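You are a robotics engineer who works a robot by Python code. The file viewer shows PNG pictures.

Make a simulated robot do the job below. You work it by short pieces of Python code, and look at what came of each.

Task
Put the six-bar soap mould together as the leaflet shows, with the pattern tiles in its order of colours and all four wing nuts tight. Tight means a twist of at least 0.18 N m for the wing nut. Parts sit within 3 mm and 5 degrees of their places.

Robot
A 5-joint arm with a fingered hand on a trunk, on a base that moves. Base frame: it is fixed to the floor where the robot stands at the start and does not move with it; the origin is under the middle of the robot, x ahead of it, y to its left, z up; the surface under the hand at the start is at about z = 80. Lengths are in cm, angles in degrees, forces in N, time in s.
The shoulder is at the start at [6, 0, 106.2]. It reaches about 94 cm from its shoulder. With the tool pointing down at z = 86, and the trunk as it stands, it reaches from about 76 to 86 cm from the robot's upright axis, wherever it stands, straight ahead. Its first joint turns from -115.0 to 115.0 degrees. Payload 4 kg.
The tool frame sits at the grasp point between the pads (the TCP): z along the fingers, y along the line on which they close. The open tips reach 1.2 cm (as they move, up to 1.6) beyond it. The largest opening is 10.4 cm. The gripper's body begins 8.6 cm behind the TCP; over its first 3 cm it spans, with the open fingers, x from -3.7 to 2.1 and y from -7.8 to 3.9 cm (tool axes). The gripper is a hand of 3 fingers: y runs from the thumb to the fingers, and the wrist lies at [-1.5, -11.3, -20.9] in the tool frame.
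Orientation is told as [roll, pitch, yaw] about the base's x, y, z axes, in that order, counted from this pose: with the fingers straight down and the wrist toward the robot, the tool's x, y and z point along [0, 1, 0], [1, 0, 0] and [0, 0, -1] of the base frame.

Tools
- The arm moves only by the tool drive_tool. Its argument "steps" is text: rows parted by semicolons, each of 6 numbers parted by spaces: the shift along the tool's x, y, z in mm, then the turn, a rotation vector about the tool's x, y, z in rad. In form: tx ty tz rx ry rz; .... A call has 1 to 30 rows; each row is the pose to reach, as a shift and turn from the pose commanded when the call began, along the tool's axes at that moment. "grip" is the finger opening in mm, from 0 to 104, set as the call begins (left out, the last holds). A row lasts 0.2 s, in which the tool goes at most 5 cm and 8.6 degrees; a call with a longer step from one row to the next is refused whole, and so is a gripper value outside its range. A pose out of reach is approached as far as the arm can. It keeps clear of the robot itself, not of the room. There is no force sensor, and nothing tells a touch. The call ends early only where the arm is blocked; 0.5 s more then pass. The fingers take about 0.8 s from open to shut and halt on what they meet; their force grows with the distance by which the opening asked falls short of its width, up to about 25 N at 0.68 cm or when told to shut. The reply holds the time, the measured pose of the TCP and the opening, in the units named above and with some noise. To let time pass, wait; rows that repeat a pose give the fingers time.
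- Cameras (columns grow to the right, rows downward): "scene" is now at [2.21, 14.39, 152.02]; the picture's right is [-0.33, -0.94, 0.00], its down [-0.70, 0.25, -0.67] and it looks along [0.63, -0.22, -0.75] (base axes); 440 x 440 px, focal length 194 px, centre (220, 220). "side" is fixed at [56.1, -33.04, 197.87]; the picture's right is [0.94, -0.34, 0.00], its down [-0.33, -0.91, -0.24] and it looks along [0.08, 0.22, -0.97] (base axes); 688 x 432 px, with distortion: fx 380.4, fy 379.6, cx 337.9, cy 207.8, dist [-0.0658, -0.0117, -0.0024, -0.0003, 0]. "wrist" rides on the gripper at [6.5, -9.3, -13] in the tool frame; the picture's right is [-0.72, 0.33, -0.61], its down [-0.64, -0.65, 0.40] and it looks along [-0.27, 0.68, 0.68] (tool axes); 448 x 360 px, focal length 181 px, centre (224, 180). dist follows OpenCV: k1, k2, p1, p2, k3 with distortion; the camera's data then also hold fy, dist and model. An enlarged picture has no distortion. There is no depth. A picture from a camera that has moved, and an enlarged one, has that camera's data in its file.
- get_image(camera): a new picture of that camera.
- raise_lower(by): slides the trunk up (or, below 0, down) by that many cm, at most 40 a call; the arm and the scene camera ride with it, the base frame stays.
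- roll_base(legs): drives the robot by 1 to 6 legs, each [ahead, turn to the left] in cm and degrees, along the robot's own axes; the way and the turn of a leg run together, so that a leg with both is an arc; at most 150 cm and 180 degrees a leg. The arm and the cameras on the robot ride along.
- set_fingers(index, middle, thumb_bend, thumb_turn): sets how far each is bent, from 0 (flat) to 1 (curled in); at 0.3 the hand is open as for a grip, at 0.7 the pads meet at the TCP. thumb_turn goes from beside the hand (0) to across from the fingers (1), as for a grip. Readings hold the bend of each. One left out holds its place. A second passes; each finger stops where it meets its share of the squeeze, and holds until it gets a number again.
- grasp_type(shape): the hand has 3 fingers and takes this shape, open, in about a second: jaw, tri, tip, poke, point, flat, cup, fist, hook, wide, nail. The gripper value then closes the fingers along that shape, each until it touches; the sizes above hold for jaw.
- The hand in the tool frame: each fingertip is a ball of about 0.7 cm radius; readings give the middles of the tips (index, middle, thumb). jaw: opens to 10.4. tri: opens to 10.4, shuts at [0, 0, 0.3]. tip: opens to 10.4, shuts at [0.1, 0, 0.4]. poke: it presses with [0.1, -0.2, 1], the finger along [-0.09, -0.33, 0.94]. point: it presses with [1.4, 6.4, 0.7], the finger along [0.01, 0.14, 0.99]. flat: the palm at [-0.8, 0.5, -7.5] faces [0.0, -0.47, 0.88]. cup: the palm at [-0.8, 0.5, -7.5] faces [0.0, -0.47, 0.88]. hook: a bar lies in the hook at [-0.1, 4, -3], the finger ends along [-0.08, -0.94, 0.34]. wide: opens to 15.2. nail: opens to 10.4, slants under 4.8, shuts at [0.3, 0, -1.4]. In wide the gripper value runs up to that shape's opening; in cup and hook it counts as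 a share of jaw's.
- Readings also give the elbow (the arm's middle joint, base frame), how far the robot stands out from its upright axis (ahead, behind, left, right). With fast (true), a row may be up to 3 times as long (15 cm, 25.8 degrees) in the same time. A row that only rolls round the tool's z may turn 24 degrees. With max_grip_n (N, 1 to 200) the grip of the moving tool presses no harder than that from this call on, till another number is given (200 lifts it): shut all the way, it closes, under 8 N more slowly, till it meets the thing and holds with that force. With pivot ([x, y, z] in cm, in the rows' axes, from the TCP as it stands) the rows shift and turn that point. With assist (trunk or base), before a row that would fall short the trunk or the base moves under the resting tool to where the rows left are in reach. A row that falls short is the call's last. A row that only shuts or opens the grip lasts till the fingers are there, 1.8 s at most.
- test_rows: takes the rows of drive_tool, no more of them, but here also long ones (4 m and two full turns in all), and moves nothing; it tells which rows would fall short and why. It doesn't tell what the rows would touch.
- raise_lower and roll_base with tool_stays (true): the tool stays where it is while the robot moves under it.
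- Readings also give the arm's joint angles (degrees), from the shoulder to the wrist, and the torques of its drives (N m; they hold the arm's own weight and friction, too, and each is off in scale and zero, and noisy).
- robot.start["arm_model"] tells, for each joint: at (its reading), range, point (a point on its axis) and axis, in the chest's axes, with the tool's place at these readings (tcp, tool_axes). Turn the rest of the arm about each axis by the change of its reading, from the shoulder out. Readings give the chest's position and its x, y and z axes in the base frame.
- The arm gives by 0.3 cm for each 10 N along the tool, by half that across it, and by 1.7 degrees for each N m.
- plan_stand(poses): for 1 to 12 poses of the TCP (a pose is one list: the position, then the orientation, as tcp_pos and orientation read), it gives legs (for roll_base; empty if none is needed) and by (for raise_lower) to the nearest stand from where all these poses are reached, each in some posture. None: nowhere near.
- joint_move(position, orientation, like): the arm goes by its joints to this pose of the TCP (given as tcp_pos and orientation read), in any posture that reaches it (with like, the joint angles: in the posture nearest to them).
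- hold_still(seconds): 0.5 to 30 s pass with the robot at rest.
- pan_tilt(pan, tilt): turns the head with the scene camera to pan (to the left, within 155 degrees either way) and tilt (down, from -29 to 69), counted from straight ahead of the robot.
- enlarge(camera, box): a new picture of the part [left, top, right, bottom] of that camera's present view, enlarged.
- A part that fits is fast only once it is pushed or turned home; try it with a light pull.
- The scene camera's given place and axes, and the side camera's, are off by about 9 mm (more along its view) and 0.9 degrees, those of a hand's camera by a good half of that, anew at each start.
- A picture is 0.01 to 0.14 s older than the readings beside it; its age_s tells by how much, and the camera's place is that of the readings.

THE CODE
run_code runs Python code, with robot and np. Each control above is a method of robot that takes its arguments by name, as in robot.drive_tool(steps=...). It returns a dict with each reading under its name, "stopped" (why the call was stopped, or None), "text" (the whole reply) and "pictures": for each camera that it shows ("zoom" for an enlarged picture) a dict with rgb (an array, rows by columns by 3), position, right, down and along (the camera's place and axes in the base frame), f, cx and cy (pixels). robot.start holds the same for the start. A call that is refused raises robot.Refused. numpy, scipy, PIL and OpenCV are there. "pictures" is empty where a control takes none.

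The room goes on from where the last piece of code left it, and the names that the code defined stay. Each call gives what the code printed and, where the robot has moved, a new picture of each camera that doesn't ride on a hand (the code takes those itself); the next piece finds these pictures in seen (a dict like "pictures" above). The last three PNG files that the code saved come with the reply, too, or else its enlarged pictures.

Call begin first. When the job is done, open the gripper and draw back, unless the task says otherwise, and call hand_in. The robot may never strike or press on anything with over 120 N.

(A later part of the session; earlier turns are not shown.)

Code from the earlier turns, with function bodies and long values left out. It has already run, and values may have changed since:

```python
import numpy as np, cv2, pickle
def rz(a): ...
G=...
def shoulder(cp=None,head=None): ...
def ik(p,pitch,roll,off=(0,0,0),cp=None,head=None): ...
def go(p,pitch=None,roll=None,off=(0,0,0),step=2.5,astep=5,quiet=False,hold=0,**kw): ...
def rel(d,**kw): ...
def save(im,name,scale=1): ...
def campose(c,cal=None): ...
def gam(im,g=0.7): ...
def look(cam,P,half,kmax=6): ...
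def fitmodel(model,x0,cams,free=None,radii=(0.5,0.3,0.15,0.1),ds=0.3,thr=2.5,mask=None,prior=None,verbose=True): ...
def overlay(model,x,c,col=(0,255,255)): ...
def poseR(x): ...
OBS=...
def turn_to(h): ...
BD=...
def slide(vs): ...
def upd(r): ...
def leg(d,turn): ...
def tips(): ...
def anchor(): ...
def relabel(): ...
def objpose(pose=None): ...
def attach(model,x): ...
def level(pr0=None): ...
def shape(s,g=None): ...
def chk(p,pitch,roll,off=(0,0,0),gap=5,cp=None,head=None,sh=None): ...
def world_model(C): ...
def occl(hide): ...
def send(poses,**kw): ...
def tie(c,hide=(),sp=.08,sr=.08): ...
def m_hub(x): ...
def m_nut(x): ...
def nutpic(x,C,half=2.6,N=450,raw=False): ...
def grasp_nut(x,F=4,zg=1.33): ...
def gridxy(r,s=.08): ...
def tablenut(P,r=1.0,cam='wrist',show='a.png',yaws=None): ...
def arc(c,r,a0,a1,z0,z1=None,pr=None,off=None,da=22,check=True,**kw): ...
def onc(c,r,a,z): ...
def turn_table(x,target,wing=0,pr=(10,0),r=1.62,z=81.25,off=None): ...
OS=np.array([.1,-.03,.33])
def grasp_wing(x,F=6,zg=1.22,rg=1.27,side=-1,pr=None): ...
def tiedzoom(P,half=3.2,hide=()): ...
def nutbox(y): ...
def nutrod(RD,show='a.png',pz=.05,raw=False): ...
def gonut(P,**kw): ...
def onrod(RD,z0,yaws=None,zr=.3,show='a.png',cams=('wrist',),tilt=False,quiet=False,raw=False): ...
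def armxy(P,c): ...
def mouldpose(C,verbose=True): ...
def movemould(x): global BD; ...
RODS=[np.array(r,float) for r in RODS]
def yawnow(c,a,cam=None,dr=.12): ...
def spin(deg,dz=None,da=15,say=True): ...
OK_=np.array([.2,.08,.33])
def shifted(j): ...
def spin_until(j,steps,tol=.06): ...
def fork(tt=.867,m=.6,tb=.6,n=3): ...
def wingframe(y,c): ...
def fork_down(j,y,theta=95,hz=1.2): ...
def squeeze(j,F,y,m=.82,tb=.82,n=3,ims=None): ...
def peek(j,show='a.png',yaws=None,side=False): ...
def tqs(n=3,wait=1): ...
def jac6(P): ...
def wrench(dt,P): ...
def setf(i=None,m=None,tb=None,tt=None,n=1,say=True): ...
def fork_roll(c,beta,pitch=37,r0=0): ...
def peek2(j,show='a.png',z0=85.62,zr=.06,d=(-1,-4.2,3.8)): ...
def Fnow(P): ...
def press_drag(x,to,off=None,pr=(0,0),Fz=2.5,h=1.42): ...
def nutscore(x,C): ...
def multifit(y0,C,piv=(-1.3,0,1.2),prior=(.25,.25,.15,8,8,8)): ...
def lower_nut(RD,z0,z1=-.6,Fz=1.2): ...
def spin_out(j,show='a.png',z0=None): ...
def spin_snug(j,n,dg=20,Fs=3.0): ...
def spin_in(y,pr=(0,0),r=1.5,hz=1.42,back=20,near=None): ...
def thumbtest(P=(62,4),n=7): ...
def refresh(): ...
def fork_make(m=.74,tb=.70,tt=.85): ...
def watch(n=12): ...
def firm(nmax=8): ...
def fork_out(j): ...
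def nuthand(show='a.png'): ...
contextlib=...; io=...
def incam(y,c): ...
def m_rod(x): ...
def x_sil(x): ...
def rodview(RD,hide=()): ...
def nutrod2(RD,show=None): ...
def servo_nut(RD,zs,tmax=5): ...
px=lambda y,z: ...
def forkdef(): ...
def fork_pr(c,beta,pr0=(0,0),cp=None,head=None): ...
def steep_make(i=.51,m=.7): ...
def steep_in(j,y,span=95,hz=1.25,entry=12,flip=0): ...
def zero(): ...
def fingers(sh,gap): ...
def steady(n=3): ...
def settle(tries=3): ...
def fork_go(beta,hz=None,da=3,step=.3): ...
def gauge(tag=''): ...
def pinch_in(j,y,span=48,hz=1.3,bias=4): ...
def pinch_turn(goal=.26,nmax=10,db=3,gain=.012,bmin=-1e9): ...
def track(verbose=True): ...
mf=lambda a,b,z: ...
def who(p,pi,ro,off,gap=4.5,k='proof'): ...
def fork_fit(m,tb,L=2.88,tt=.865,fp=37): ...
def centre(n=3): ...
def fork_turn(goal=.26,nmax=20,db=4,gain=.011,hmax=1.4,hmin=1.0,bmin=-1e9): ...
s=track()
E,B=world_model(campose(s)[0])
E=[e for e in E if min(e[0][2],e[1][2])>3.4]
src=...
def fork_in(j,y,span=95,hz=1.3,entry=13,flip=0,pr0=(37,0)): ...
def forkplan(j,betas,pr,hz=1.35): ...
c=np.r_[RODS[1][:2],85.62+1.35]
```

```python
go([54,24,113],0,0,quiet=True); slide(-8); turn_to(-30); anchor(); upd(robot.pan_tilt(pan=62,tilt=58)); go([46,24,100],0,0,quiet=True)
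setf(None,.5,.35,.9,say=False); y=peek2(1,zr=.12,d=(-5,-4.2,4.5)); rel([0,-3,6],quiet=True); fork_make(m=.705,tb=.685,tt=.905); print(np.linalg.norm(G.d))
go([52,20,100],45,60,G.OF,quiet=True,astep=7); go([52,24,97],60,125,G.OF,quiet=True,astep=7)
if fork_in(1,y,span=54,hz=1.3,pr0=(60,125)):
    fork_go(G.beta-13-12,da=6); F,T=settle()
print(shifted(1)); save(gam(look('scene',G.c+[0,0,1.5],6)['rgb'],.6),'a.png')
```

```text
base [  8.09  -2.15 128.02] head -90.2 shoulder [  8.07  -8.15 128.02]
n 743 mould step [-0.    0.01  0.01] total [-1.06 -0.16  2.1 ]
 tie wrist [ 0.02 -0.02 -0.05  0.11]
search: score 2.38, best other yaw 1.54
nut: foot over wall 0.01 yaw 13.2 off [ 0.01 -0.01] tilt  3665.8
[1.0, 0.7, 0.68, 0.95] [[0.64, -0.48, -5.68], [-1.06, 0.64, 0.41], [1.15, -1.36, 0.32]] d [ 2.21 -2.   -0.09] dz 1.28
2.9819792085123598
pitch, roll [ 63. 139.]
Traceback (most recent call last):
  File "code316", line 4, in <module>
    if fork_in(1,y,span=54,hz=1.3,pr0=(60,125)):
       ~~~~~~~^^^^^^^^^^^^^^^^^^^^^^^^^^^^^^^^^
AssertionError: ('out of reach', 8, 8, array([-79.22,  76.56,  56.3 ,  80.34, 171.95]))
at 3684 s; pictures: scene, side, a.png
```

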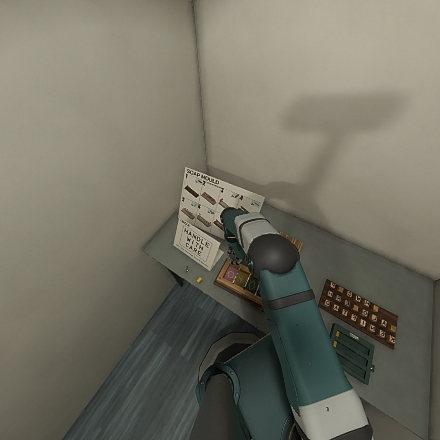

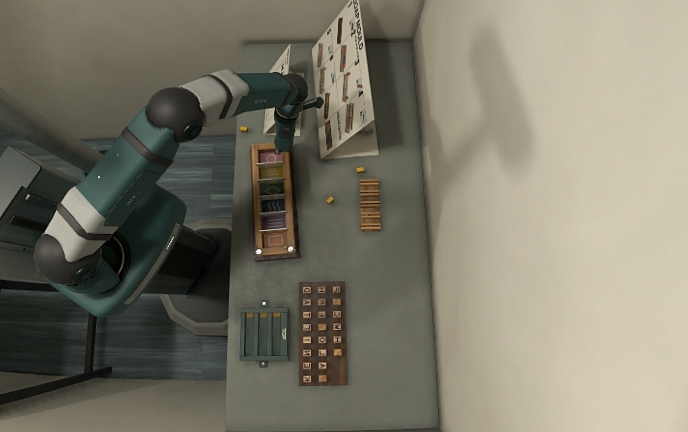

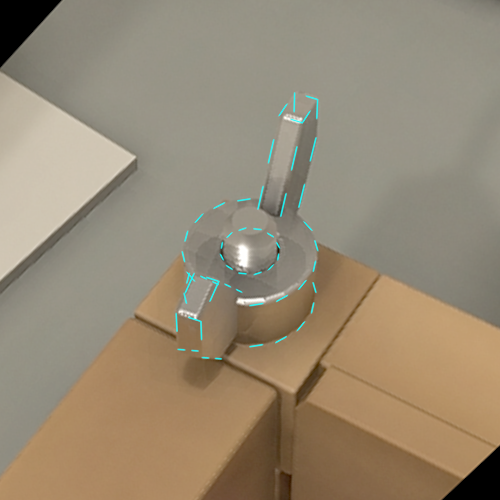

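```python
if fork_in(1,y,span=50,hz=1.3,pr0=(60,125)):
    fork_go(G.beta-13-12,da=6); F,T=settle()
print(shifted(1)); save(gam(look('scene',G.c+[0,0,1.5],6)['rgb'],.6),'a.png')
```

```text
pitch, roll [ 62. 136.]
centred by [-0.07 -0.03  0.03]
beta 61 [[-1.03, -1.13, 2.54], [0.98, 1.07, 2.56]]
down twist 0.010 F [-0.2 -0.1 -0.1] line 60.8 mid [ 0.04 -0.07  1.37] L 2.98 dz 0.03 [[-1.06, 0.64, 0.41], [1.15, -1.36, 0.32]]
[[-0.98, -1.18, 1.36], [1.03, 1.02, 1.38]]
   settle twist 0.047 F [0.6 2.9 2.3] line 34.8 mid [0.11 0.02 1.32] L 3.61 dz 0.02 [[-1.12, 0.62, 0.35], [1.61, -1.74, 0.21]]
   settle twist 0.162 F [2.5 1.3 0.1] line 35.0 mid [ 0.01 -0.04  1.21] L 3.45 dz -0.23 [[-1.03, 0.74, 0.27], [1.65, -1.44, 0.36]]
[ 0.02 -0.  ]
at 3719 s; pictures: scene, side, a.png
```

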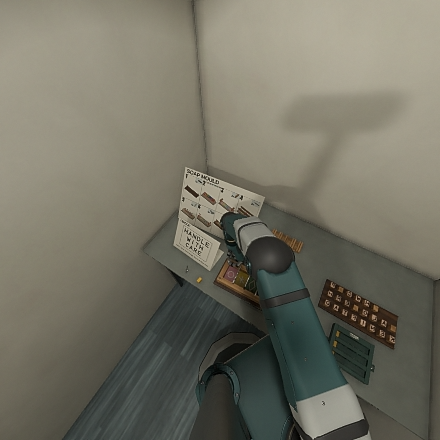

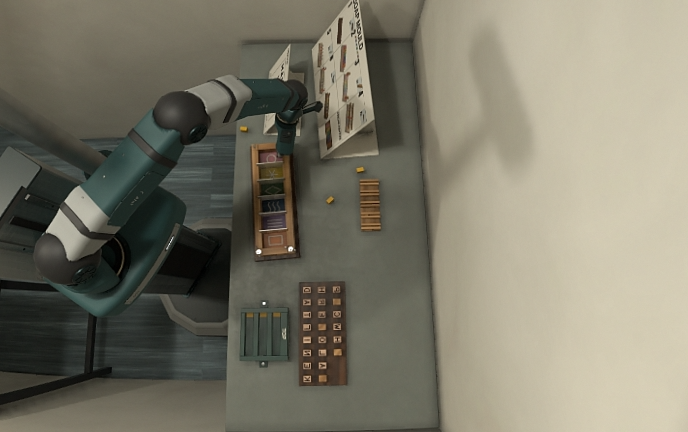

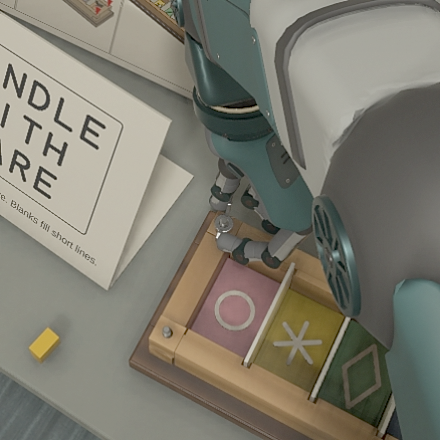

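```python
G.fk=(.705,.69,.94); F,T=settle(2); save(gam(look('scene',G.c+[0,0,1.5],4)['rgb'],.6),'a.png'); save(gam(look('wrist',G.c+[0,0,1.5],4)['rgb'],.6),'b.png'); print(G.r['bend'],shifted(1))
```

```text
settle twist 0.035 F [ 0.   0.1 -0.3] line 44.4 mid [-0.39  0.11  1.25] L 3.34 dz 0.04 [[-1.26, 0.83, 0.5], [0.9, -1.71, 0.59]]
   settle twist 0.069 F [-1.3 -3.  -3.2] line 42.8 mid [-0.43 -0.14  1.34] L 2.66 dz 0.14 [[-1.18, 0.84, 0.51], [0.56, -1.17, 0.46]]
[1.0, 0.68, 0.7, 0.98] [ 0.03 -0.  ]
at 3734 s; pictures: scene, side, a.png, b.png
```

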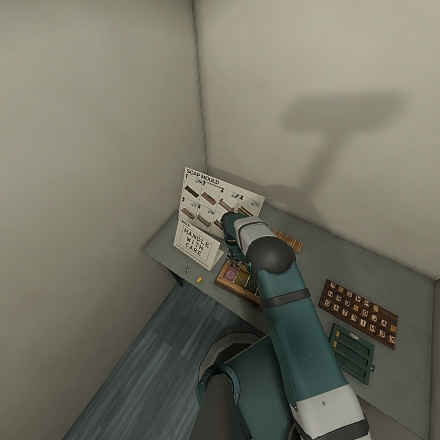

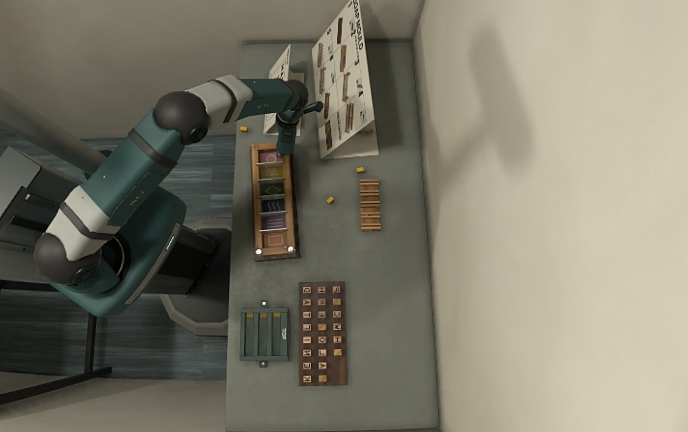

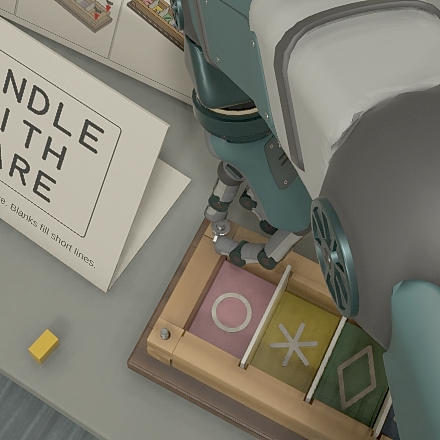

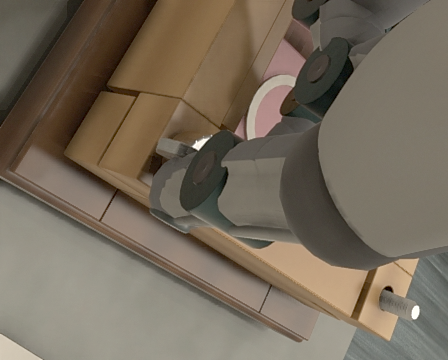

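```python
G.c[0]-=.12; G.dc[:2]+=[.36,.2]; fork_go(G.beta-5); st=steady(); F,T=gauge('loaded')
if not st or T<.08: F,T=settle(2)
fork_turn(.26,6,db=4,bmin=9,hmax=1.4,hmin=1.1); print(G.dc,np.round(G.q,1)); save(gam(look('scene',G.c+[0,0,1.5],4)['rgb'],.6),'a.png'); save(gam(look('wrist',G.c+[0,0,1.5],4)['rgb'],.6),'b.png')
```

```text
loaded twist 0.142 F [ 0.3 -0.5 -3.3] line 41.6 mid [-0.27 -0.01  1.24] L 2.79 dz 0.18 [[-1.2, 0.98, 0.54], [0.49, -1.25, 0.5]]
start twist 0.130 F [ 0.4 -0.4 -3.3] line 41.6 mid [-0.27 -0.01  1.24] L 2.79 dz 0.18 [[-1.2, 0.98, 0.54], [0.49, -1.25, 0.5]]
27.0 twist 0.192 F [ 0.8 -1.3 -0.6] line 36.7 mid [0.18 0.21 1.24] L 3.23 dz 0.12 [[-1.03, 1.0, 0.45], [0.98, -1.53, 0.44]]
   settle twist 0.373 F [-0.3 -5.  -2.2] line 25.8 mid [-0.02  0.36  1.41] L 2.43 dz 0.08 [[-1.15, 0.55, 0.49], [0.68, -1.04, 0.33]]
27.0 twist 0.390 F [ 0.4 -3.4 -3.1] line 25.8 mid [-0.02  0.41  1.38] L 2.43 dz 0.08 [[-1.15, 0.55, 0.49], [0.68, -1.04, 0.33]]
reached
[0.36 0.24 0.04] [-77.3  74.   63.8  68.8 146.6]
at 3752 s; pictures: scene, side, a.png, b.png
```

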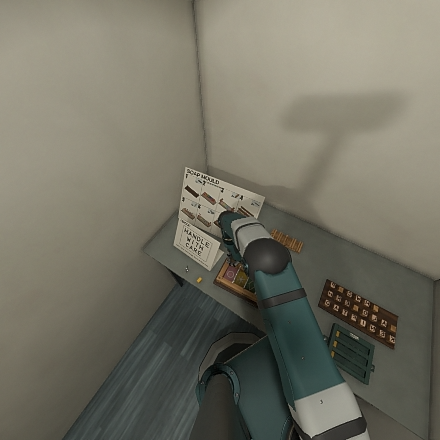

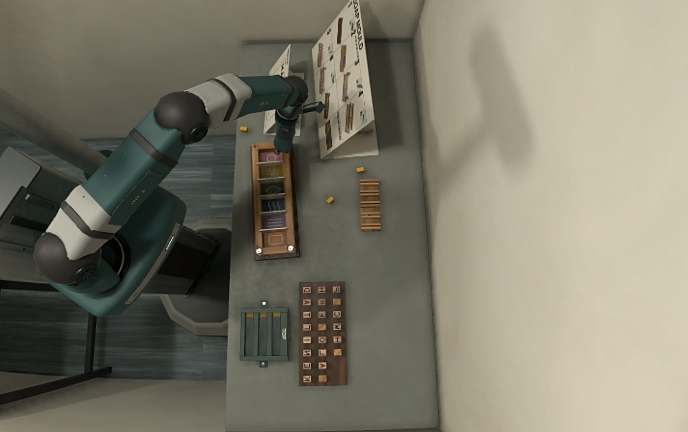

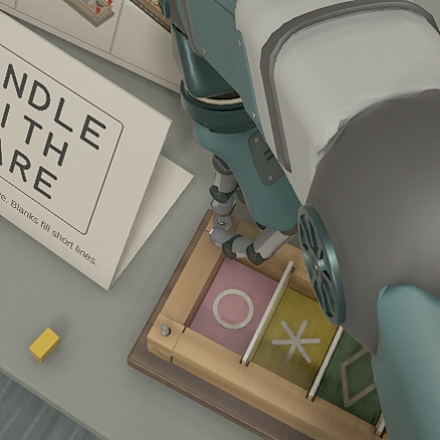

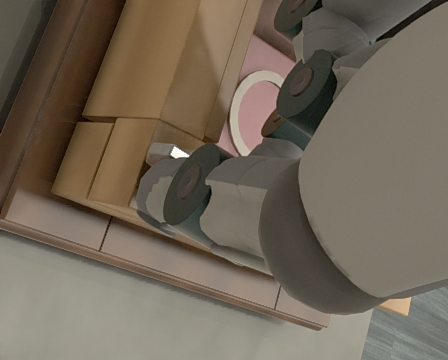

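```python
tL=tqs(4); setf(m=.665,tb=.63,tt=.93); gauge('open'); fork_go(G.beta+8); gauge('free'); rel([0,0,3],step=.7,quiet=True); rel([0,0,3],quiet=True); G.minclear=.3; G.zero=None
go([50,24,98],50,100,G.OF,quiet=True,astep=7); go([48,22,100],0,0,quiet=True,astep=7); setf(None,.5,.35,.9,say=False); y=peek2(1,zr=.12,d=(-5,-4.2,4.5))
```

```text
{'middle': 0.665, 'thumb_bend': 0.63, 'thumb_turn': 0.93} [1.0, 0.66, 0.63, 0.96] [[0.64, -0.48, -5.68], [-1.07, 1.18, 0.39], [1.11, -1.91, 0.28]]
open twist 0.009 F [0.1 0.1 0.3] line 39.0 mid [0.3  0.25 1.36] L 3.77 dz 0.31 [[-1.07, 1.18, 0.39], [1.11, -1.91, 0.28]]
free twist 0.007 F [0.  0.1 0.3] line 46.3 mid [0.34 0.15 1.34] L 3.77 dz 0.36 [[-1.07, 1.18, 0.39], [1.11, -1.91, 0.28]]
n 734 mould step [ 0.04  0.2  -0.05] total [-1.02  0.04  2.06]
 tie wrist [0.04 0.   0.01 0.19]
search: score 2.58, best other yaw 1.77
nut: foot over wall 0.02 yaw -3.7 off [-0.04  0.03] tilt  3772.3
at 3772 s; pictures: scene, side, a.png
```

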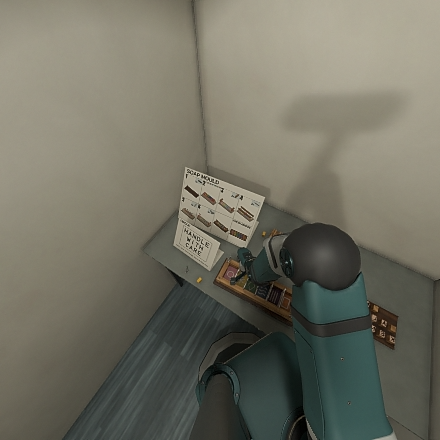

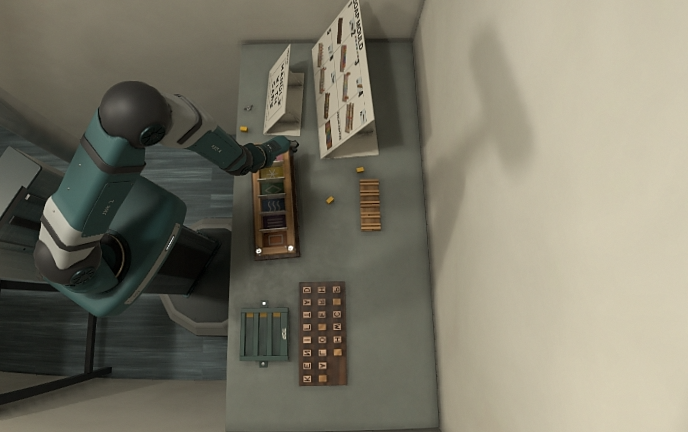

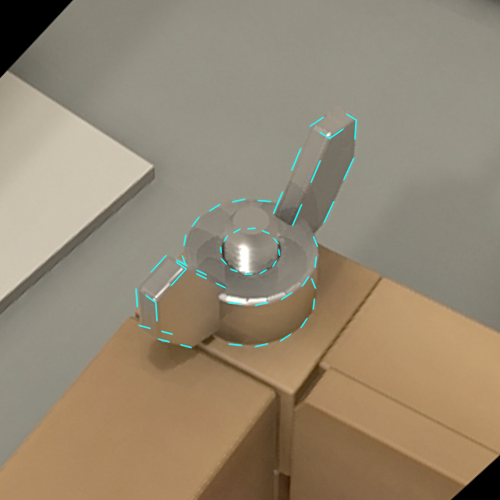

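```python
TIGHT={3:-23.2-(-2.45),2:-73.4-(-.98),1:-3.7-2.06}
rel([0,0,4],quiet=True); go([40,28,100],0,0,quiet=True); shape('jaw',100); shape('poke'); print([k for k in OBS]); 
go([33,42,96],0,0,quiet=True); go([37,49,86],0,0,OK_,quiet=True); x1=tablenut([35.6,50.2],1.2); print(ik(x1[:3],0,0)[3])
save(gam(robot.get_image(camera='wrist')['pictures']['wrist']['rgb'],.6),'b.png')
```

```text
['leaflet', 'proof', 'type', 'frame', 'rack', 'mould', 'divs']
search: score 2.80, best other yaw 1.62
fit [35.76 50.39 80.   26.02  0.    0.  ] n 254 med 0.008
66.52857751501787
at 3782 s; pictures: scene, side, a.png, b.png
```

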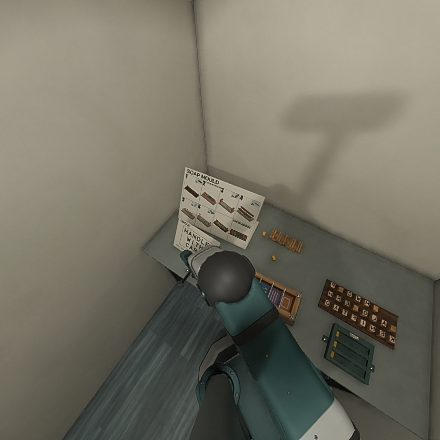

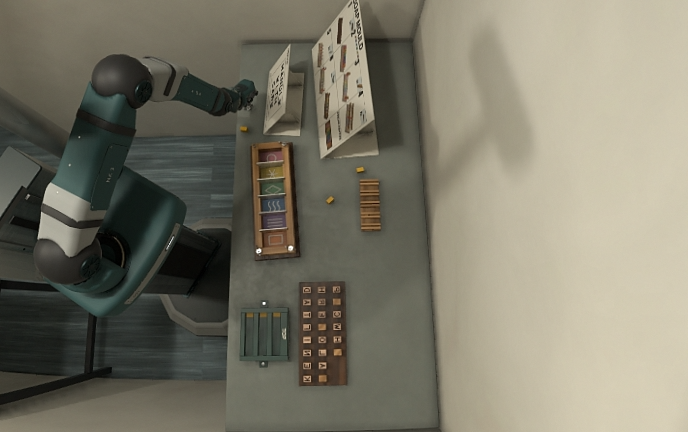

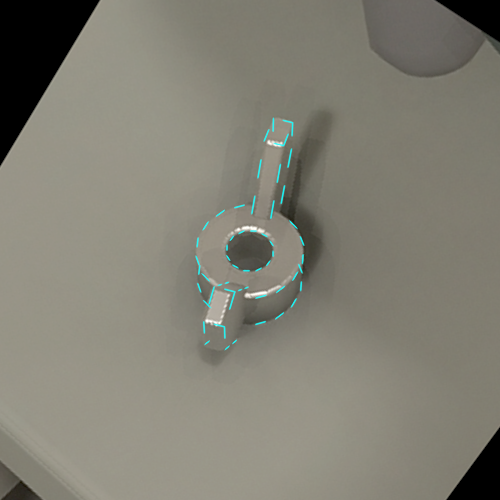

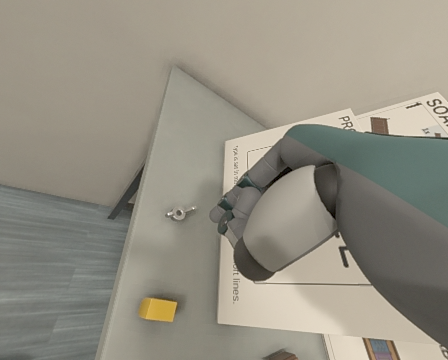

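```python
turn_table(x1,-32,0,pr=(0,0),off=OK_); go([37.5,49,85.5],0,0,OK_,quiet=True); x1=tablenut(x1[:2],1.6)
```

```text
search: score 2.76, best other yaw 1.64
fit [ 35.95  49.73  80.   -11.76   0.     0.  ] n 260 med 0.006
at 3789 s; pictures: scene, side, a.png
```

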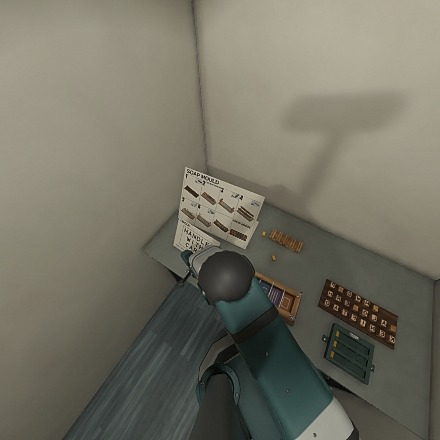

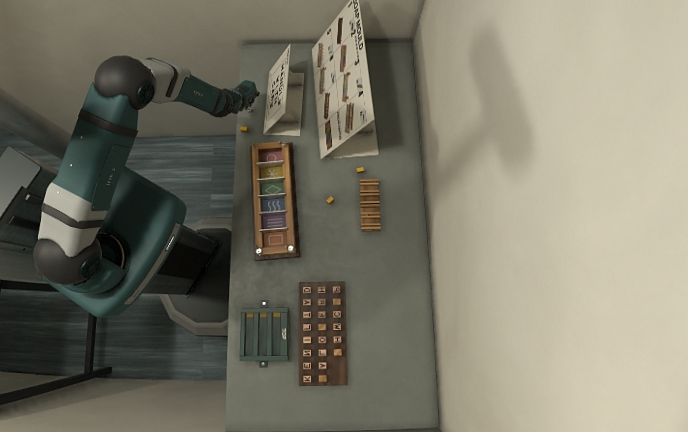

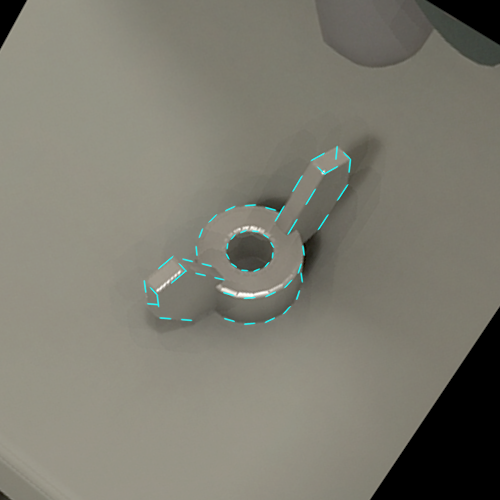

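```python
turn_table(x1,-27,0,pr=(0,0),off=OK_); go([35,47,92],0,0,OK_,quiet=True); shape('tip',18); P=x1[:3]+[1.2,-.5,1.22]; go(P+[1,-1,4],0,0,OS,quiet=True); x1=tablenut(x1[:2],1.0); x1[3]=x1[3]%180; print(ik(P,0,0,OS)[3],G.r['fingertips']); chk(P,0,0,OS,1.8)
```

```text
search: score 3.29, best other yaw 1.62
fit [ 36.04  49.63  80.   -20.95   0.     0.  ] n 266 med 0.007
64.74342589048935 [[0.07, 1.67, 0.46], [-0.88, -0.41, -4.76], [0.08, -1.73, 0.26]]
q [-95.   71.9  90.3 -19.2   0. ] ok az 64.7 {'proof': 3.4}
at 3800 s; pictures: scene, side, a.png
```

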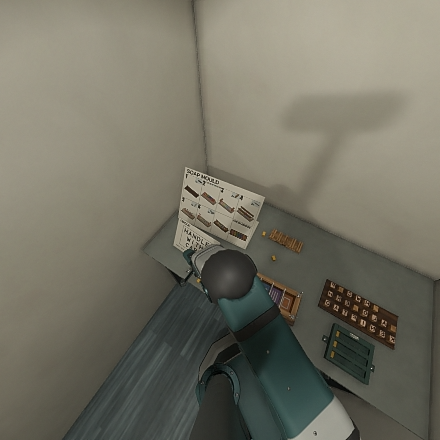

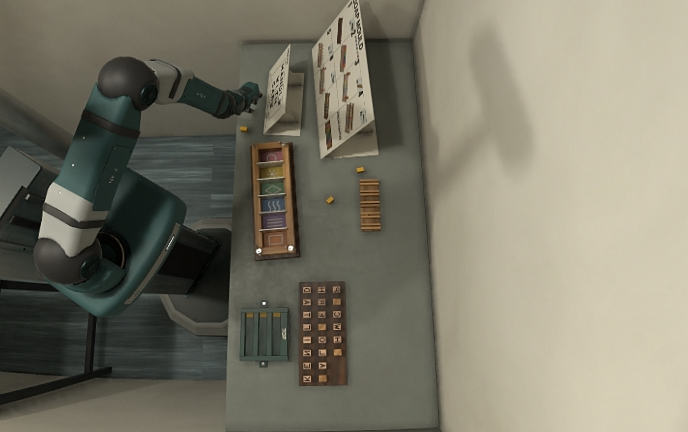

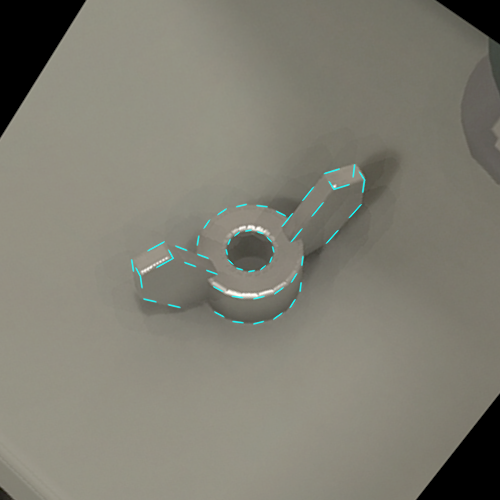

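```python
grasp_wing(x1,F=9,pr=(0,0)); send([G.cmd]*3); C=[look('wrist',x1[:3]+[0,0,.8],3.5)]; y=multifit(x1,C,prior=(.25,.25,.05,8,8,8)); print('on table',np.round(y,2),np.linalg.norm(incam(y,C[0])[0])); attach(m_nut,y)
rel([0,0,.8],step=.4,quiet=True); rel([0,0,2.2],step=.8,quiet=True); y=nuthand(); print(np.linalg.norm(incam(y,G.C[0])[0]))
```

```text
psi 4.1 tips [[-1.36, -1.71, 1.15], [-1.08, 1.68, 1.34]]
grip 0.02 [0.7, 0.98, 0.69, 1.0] [[0.21, 0.46, 0.37], [-0.9, -0.4, -5.49], [-0.02, -0.76, 0.24]]
tips [[-1.13, -0.54, 1.26], [-1.27, 0.69, 1.39]]
1.78 [ 36.17  49.54  79.88 163.42   0.32   7.18] pinch moved [ 0.2   0.15 -0.12]
1.78 [ 36.09  49.48  80.   163.79  -0.18   7.27] pinch moved [ 0.13  0.1  -0.01]
1.71 [ 36.22  49.58  79.8  162.98   0.56   6.7 ] pinch moved [ 0.23  0.17 -0.19]
1.59 [ 36.14  49.51  79.93 161.99   1.09   7.91] pinch moved [ 0.15  0.1  -0.06]
1.50 [ 36.27  49.58  79.78 160.62   3.78   7.17] pinch moved [ 0.21  0.15 -0.14]
on table [ 36.17  49.54  79.88 163.42   0.32   7.18] 16.766644578599468
1.57 [ 36.13  49.35  82.85 164.1    1.56   8.69] pinch moved [-0.02 -0.01  0.02]
1.54 [ 36.24  49.42  82.69 162.84   3.67   8.43] pinch moved [ 0.04  0.03 -0.09]
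1.53 [ 36.21  49.4   82.74 163.08   3.17   8.44] pinch moved [ 0.02  0.02 -0.05]
1.52 [ 36.08  49.32  82.92 165.     1.01   9.2 ] pinch moved [-0.05 -0.02  0.08]
1.51 [ 36.05  49.3   82.97 165.72   0.32   9.48] pinch moved [-0.07 -0.02  0.11]
inhand [ 1.12 -0.26  1.75] level [-8.5  4.3 96.2] gap 0.02 3808.2
16.7468767819596
at 3808 s; pictures: scene, side, a.png
```

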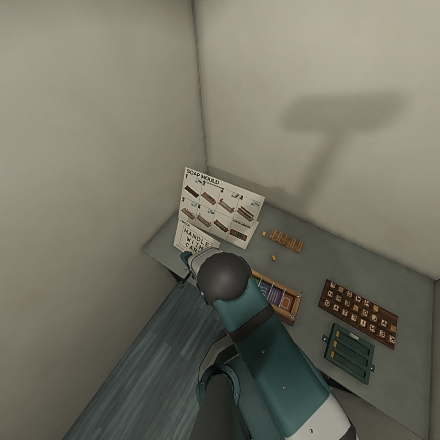

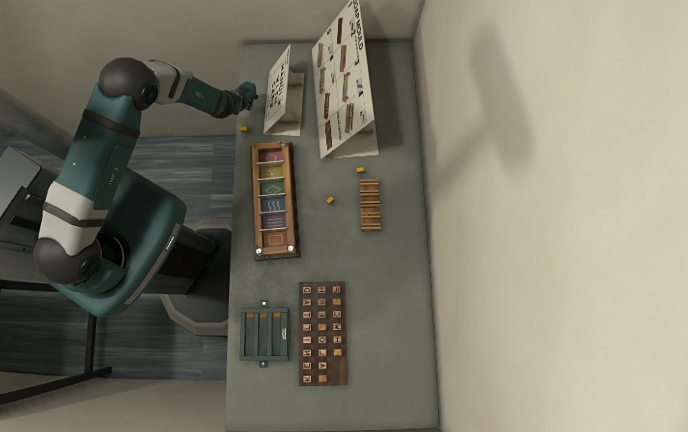

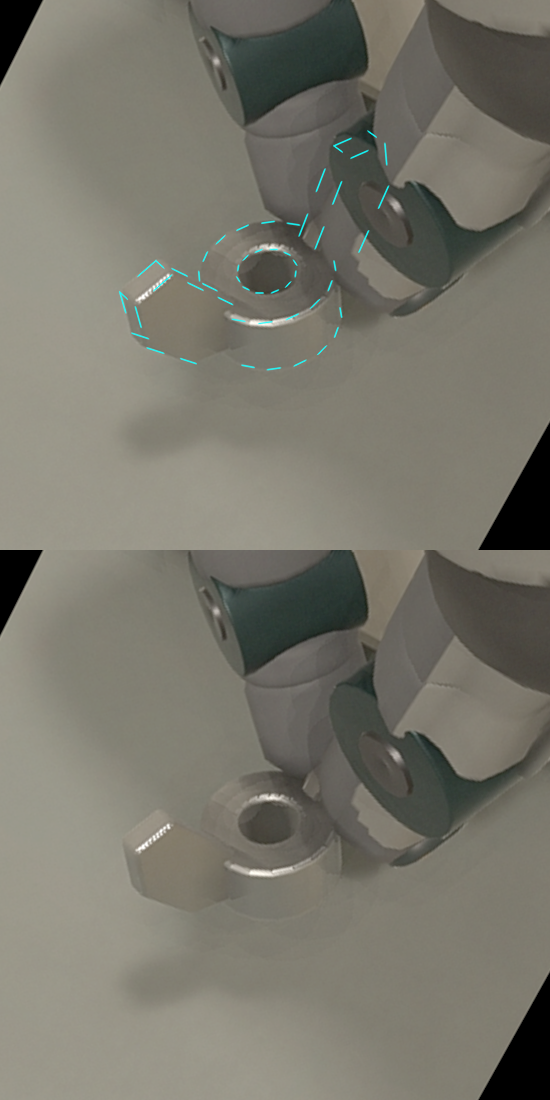

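```python
G.ic=G.ic0=incam(y,G.C[0]); rel([0,0,5],quiet=True); gonut([36,40,93]); gonut([41,29,94]); leg(-9,0); anchor(); print(G.cp,shoulder()); track(); RD=RODS[0]; chk(RD,*level()[:2],G.obj[0],.5); ims=[]; X=[]
gonut(RD+[2,-2,6])
for d in([2,-1.8,2],[2.8,.5,2.5],[1,-3.5,2]):
    gonut(RD+d); send([G.cmd]*2); xr,im=rodview(RD,[nutbox(objpose())]); ims.append(im); X.append(xr[:3]-RD)
save(np.hstack(ims),'a.png')
```

```text
[  0.27   2.47 128.09] [  5.46  -0.54 128.09]
n 923 mould step [ 0.   -0.   -0.03] total [-1.02  0.03  2.03]
q [-72.1  57.7 123.1 -46.3   4.3] ok az 41.9 {'mould': 1.1, 'divs': 3.9}
 tie wrist [-0.09  0.    0.01  0.11]
rod off [-0.11  0.01  0.  ]
 tie wrist [-0.07  0.05 -0.01  0.05]
rod off [-0.07  0.02  0.  ]
 tie wrist [-0.14 -0.    0.02  0.08]
rod off [-0.04 -0.09  0.  ]
at 3818 s; pictures: scene, side, a.png
```

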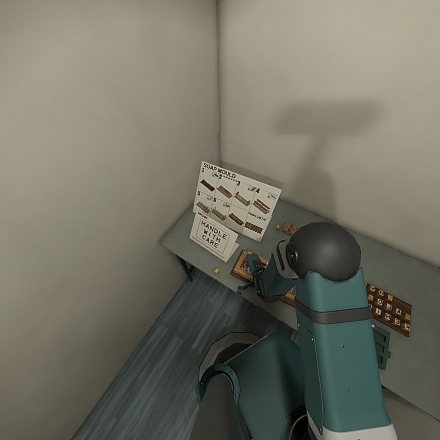

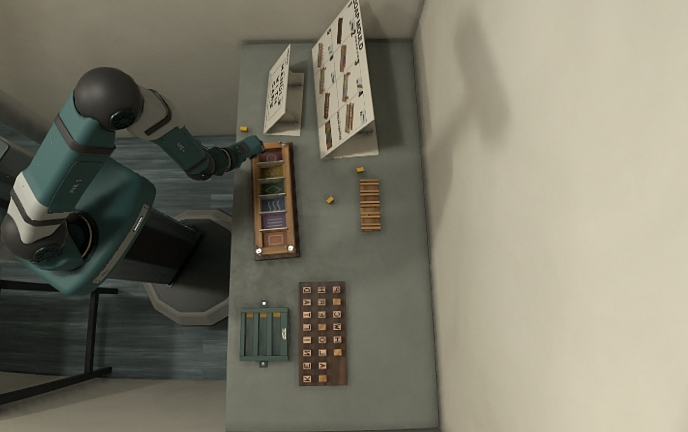

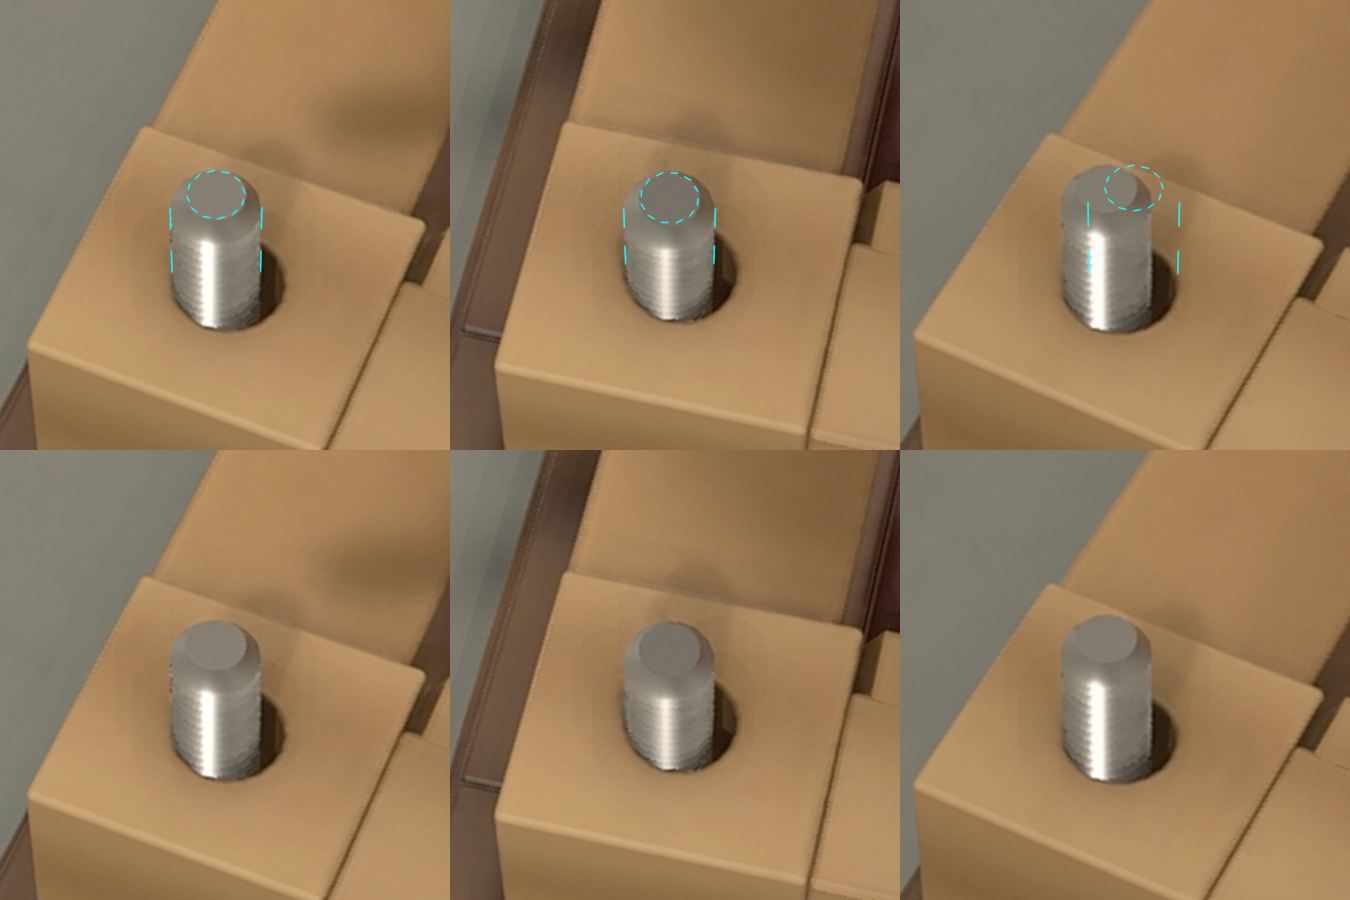

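```python
RODS[0][:2]+=[-.10,.03]; D_=[]
for d in([1,-3.5,2],[2,-1,2],[0,0,1.5]):
    gonut(RD+d); send([G.cmd]*2); y0=objpose(); C=[look('wrist',y0[:3]+[0,0,.8],3.2)]
    with contextlib.redirect_stdout(io.StringIO()): y=multifit(y0,C)
    attach(m_nut,y); ic=incam(y,C[0]); D_.append(np.linalg.norm(ic[0])); print('%.2f'%nutscore(y,C),np.round(D_[-1],2),np.round(G.obj[0],2),np.round(level(),1))
G.ic=G.ic0=ic; G.dist=np.mean(D_); save(nutpic(y,C,2.8,550,raw=True),'a.png')
```

```text
2.03 16.36 [ 1.28 -0.43  1.44] [-7.   3.  93.7]
2.12 16.36 [ 1.28 -0.43  1.44] [-6.9  2.4 93.9]
1.98 16.43 [ 1.27 -0.39  1.5 ] [-6.4  2.8 93. ]
at 3822 s; pictures: scene, side, a.png
```

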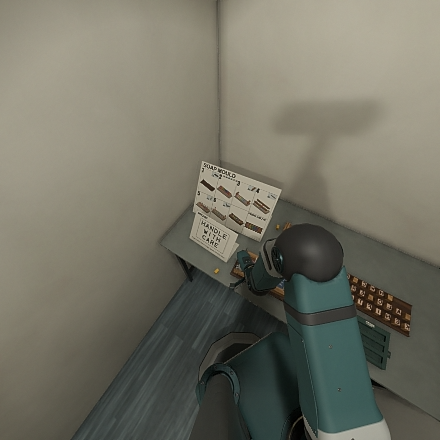

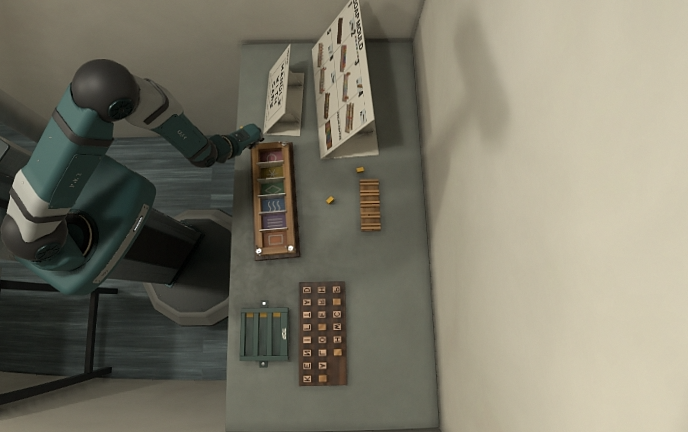

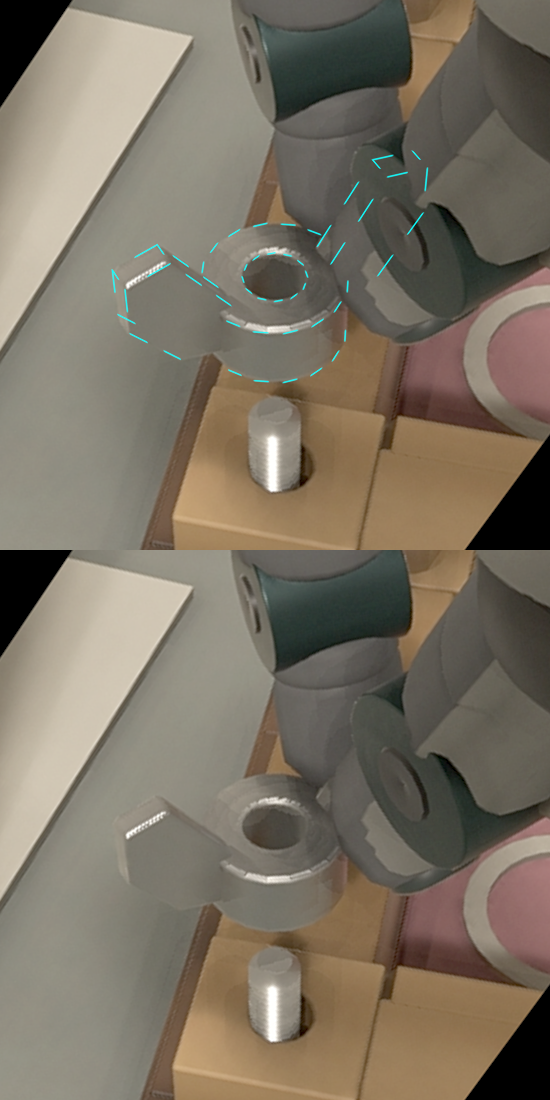

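```python
G.dist=16.45; relabel(); gonut(RD+[0,0,1],step=.5); send([G.cmd]); y,_=nutrod2(RD); G.minclear=-.15
relabel(); gonut(RD+[0,0,.5],step=.3); send([G.cmd]); y,_=nutrod2(RD); G.ic0=G.ic
y=servo_nut(RD,[.3,.15,.05,-.05,-.15,-.25,-.35,-.45,-.55],tmax=4)
```

```text
tie wrist [-0.15  0.1   0.13  0.34]
nut-rod [-0.33  0.11  0.96] yaw 135 tilt [ 0.1 -0. ] free dist 16.43 turned in pinch 0.2 score 2.0
 tie wrist [-0.06 -0.05 -0.06 -0.54]
nut-rod [0.42 0.05 0.4 ] yaw 134 tilt [-0.2  0.2] free dist 16.43 turned in pinch 0.3 score 2.2
 tie wrist [-0.11  0.08  0.15  0.33]
nut-rod [-0.43 -0.02  0.38] yaw 135 tilt [0.1 0.5] free dist 16.44 turned in pinch 0.3 score 2.0
 tie wrist [-0.16  0.04  0.05  0.04]
nut-rod [0.1  0.04 0.17] yaw 135 tilt [-0.1  0.2] free dist 16.44 turned in pinch 0.1 score 2.2
 tie wrist [-0.13  0.04  0.02  0.01]
nut-rod [ 0.07 -0.02 -0.01] yaw 134 tilt [1.  2.8] free dist 16.37 turned in pinch 2.9 score 2.2
 tie wrist [-0.14  0.12  0.16  0.36]
nut-rod [-0.18 -0.05  0.03] yaw 135 tilt [0.8 3.2] free dist 16.38 turned in pinch 3.2 score 2.2
 tie wrist [-0.19  0.13  0.16  0.37]
nut-rod [-0.06 -0.   -0.2 ] yaw 140 tilt [5.3 2. ] free dist 16.16 turned in pinch 7.9 score 1.8
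caught
at 3830 s; pictures: scene, side, a.png
```

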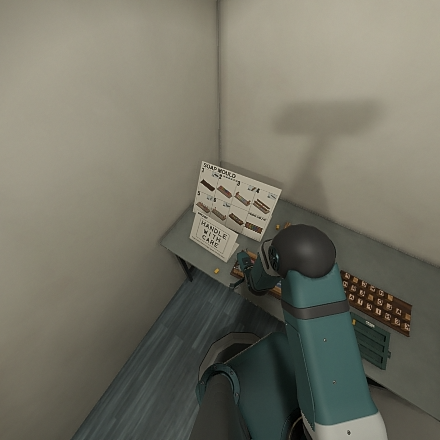

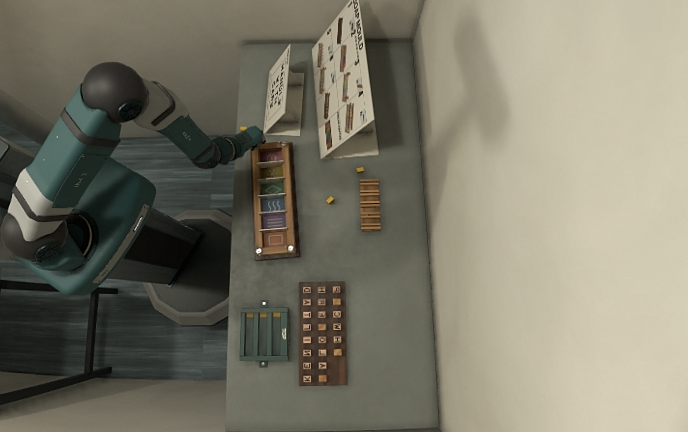

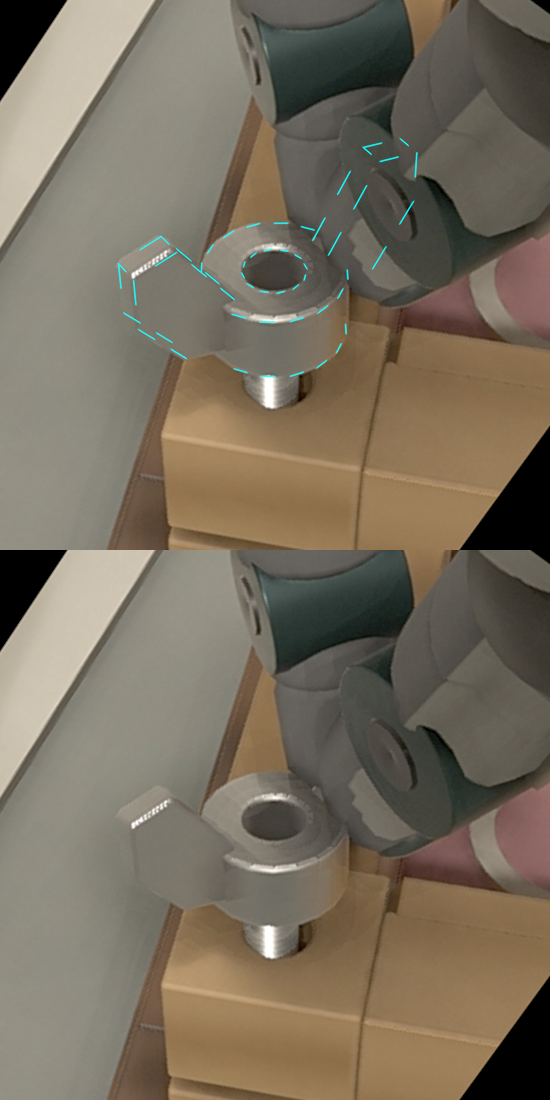

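```python
rel([0,0,.9],step=.3,quiet=True); rel([0,0,.8],step=.4,quiet=True); send([G.cmd]*2)
src='''
_tie0=tie if '_tie0' not in globals() else _tie0
def tie(c,hide=(),sp=.08,sr=.08):
    if getattr(G,'tie0',None) is None: return _tie0(c,hide,sp,sr)
    c.pop('fix',None); C,Rc=campose(c); E,B=world_model(C); x0=np.r_[BD[:3],BD[3],0,0]; x1=x0-np.r_[G.tie0,0,0]
    x=fitmodel(lambda x:(E,B,poseR(x),x[:3]),x1,[c],free=[0,1,2],radii=(.14,.09,.06),thr=1.5,mask=occl(hide),prior=np.array([.04,.04,.02,1,1,1]),verbose=False,ds=.2)
    D=poseR(x0)@poseR(x).T; f=lambda p:x0[:3]+D@(p-x[:3])
    c['fix']=(f(C),D@Rc); c['corr']=(f,D); print(' tie',np.round(x0-x,2)[:3],end=' '); return c
'''
open('lib90.py','w').write(src); exec(src); G.tie0=np.array([-.11,.02,.01,.06])
y0=objpose(); C=[look('wrist',y0[:3]+[0,0,.8],3.2)]; y=multifit(y0,C); attach(m_nut,y); ic=incam(y,C[0]); print(np.linalg.norm(ic[0]),np.round(G.obj[0],2),np.round(level(),1),G.r['fingertips']); save(nutpic(y,C,2.8,500),'b.png')
ims=[]
for k in range(2):
    send([G.cmd]); xr,im=rodview(RD,[nutbox(objpose())]); ims.append(im)
save(np.hstack(ims),'a.png')
```

```text
2.11 [ 39.51  33.64  88.45 145.45   2.94   8.29] pinch moved [ 0.14 -0.13  0.11]
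2.10 [ 39.51  33.64  88.45 145.54   2.94   8.37] pinch moved [ 0.14 -0.12  0.11]
2.10 [ 39.51  33.64  88.45 145.43   2.91   8.25] pinch moved [ 0.14 -0.13  0.11]
2.03 [ 39.47  33.62  88.49 146.41   2.53   9.24] pinch moved [ 0.12 -0.11  0.15]
1.99 [ 39.45  33.63  88.5  146.68   2.23   9.3 ] pinch moved [ 0.12 -0.11  0.15]
16.188806397316096 [ 1.15 -0.73  1.37] [-13.8   8.7  99.3] [[0.21, 0.22, 0.28], [-0.87, -0.19, -5.81], [0.12, -0.48, 0.03]]
 tie [-0.21  0.12  0.1 ] rod off [-0.04  0.04  0.  ]
 tie [-0.21  0.12  0.1 ] rod off [-0.04  0.04  0.  ]
at 3833 s; pictures: scene, side, b.png, a.png
```

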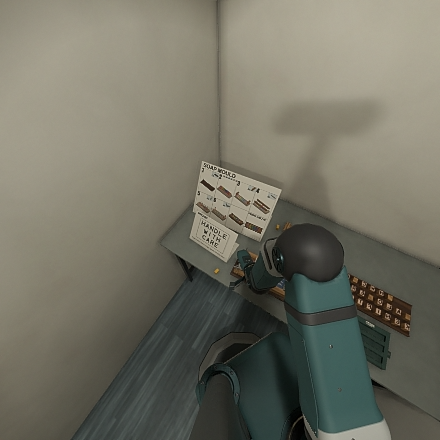

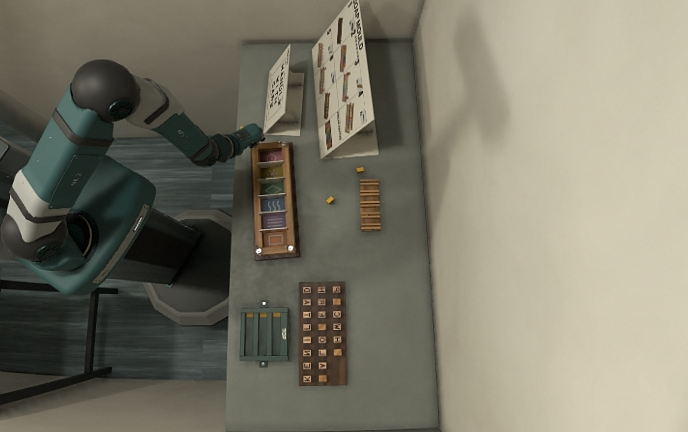

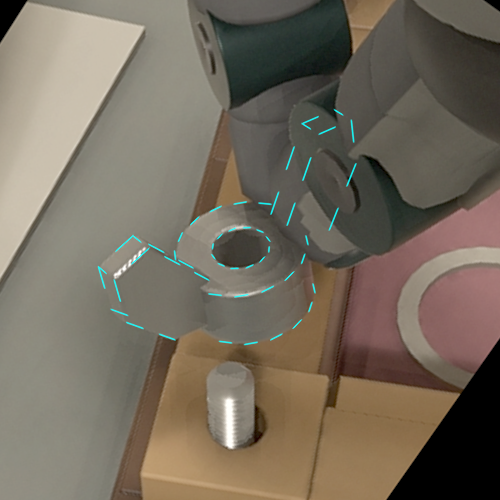

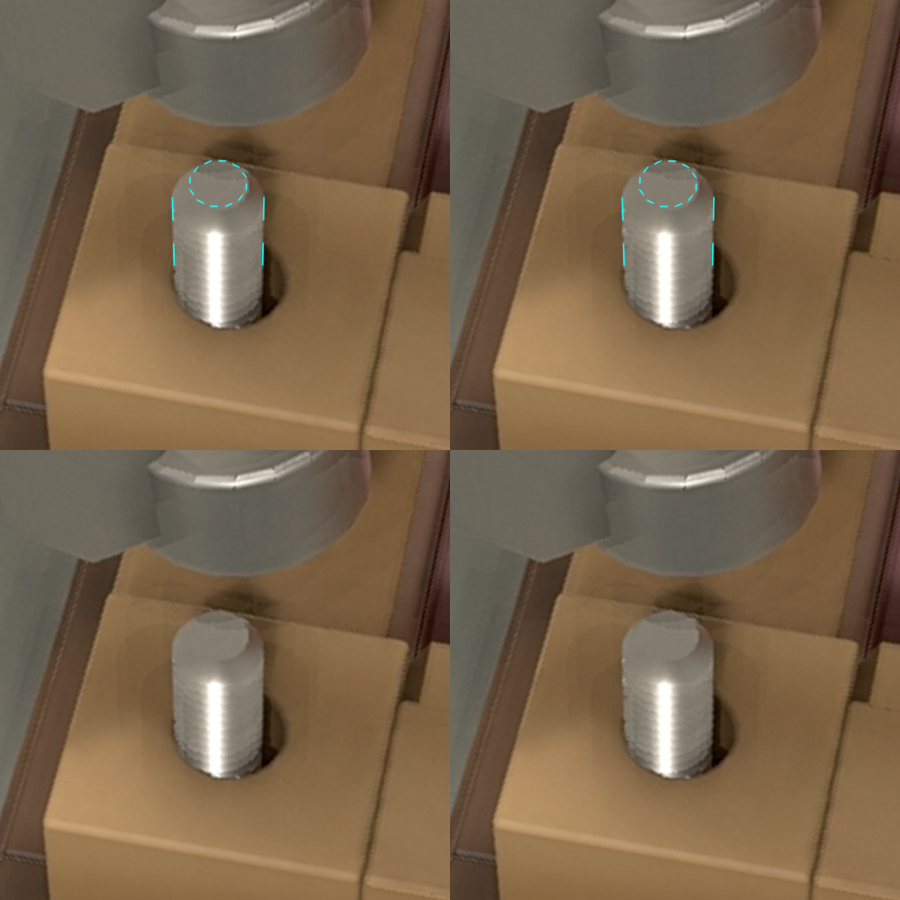

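```python
src=open('lib90.py').read().replace("free=[0,1,2]","free=[0,1]"); open('lib90.py','w').write(src); exec(src); G.tie0=np.array([-.12,.03,.02,.05])
G.ic=G.ic0=ic; G.dist=16.2; chk(RD+[0,0,-.6],*level()[:2],G.obj[0],.5); ims=[]; X=[]
for d in([0,0,1.6],[.3,0,1.5],[0,0,1.4]):
    gonut(RD+d,step=.4); send([G.cmd]*2); xr,im=rodview(RD,[nutbox(objpose())]); ims.append(im); X.append(xr[:3]-RD); y,_=nutrod2(RD)
save(np.hstack(ims),'a.png'); print(G.r['fingertips'])
```

```text
q [-71.7  61.9 123.  -55.6   8.7] ok az 41.5 {'mould': 0.5, 'divs': 3.7}
 tie [-0.07  0.14  0.02] rod off [ 0.01 -0.02  0.  ]
 tie [-0.07  0.14  0.02] nut-rod [-0.12  0.15  1.73] yaw 150 tilt [2.9 1. ] free dist 16.02 turned in pinch 9.6 score 1.8
 tie [-0.11  0.06  0.02] rod off [-0.01  0.    0.  ]
 tie [-0.11  0.07  0.02] nut-rod [ 0.33 -0.06  1.59] yaw 151 tilt [0.6 1.2] free dist 16.00 turned in pinch 9.8 score 1.7
 tie [-0.1   0.03  0.02] rod off [ 0.01 -0.01  0.  ]
 tie [-0.1   0.03  0.02] nut-rod [ 0.08 -0.03  1.45] yaw 151 tilt [0.9 0.8] free dist 15.97 turned in pinch 10.0 score 1.9
[[0.21, 0.22, 0.28], [-0.87, -0.19, -5.81], [0.09, -0.55, 0.13]]
at 3836 s; pictures: scene, side, a.png
```

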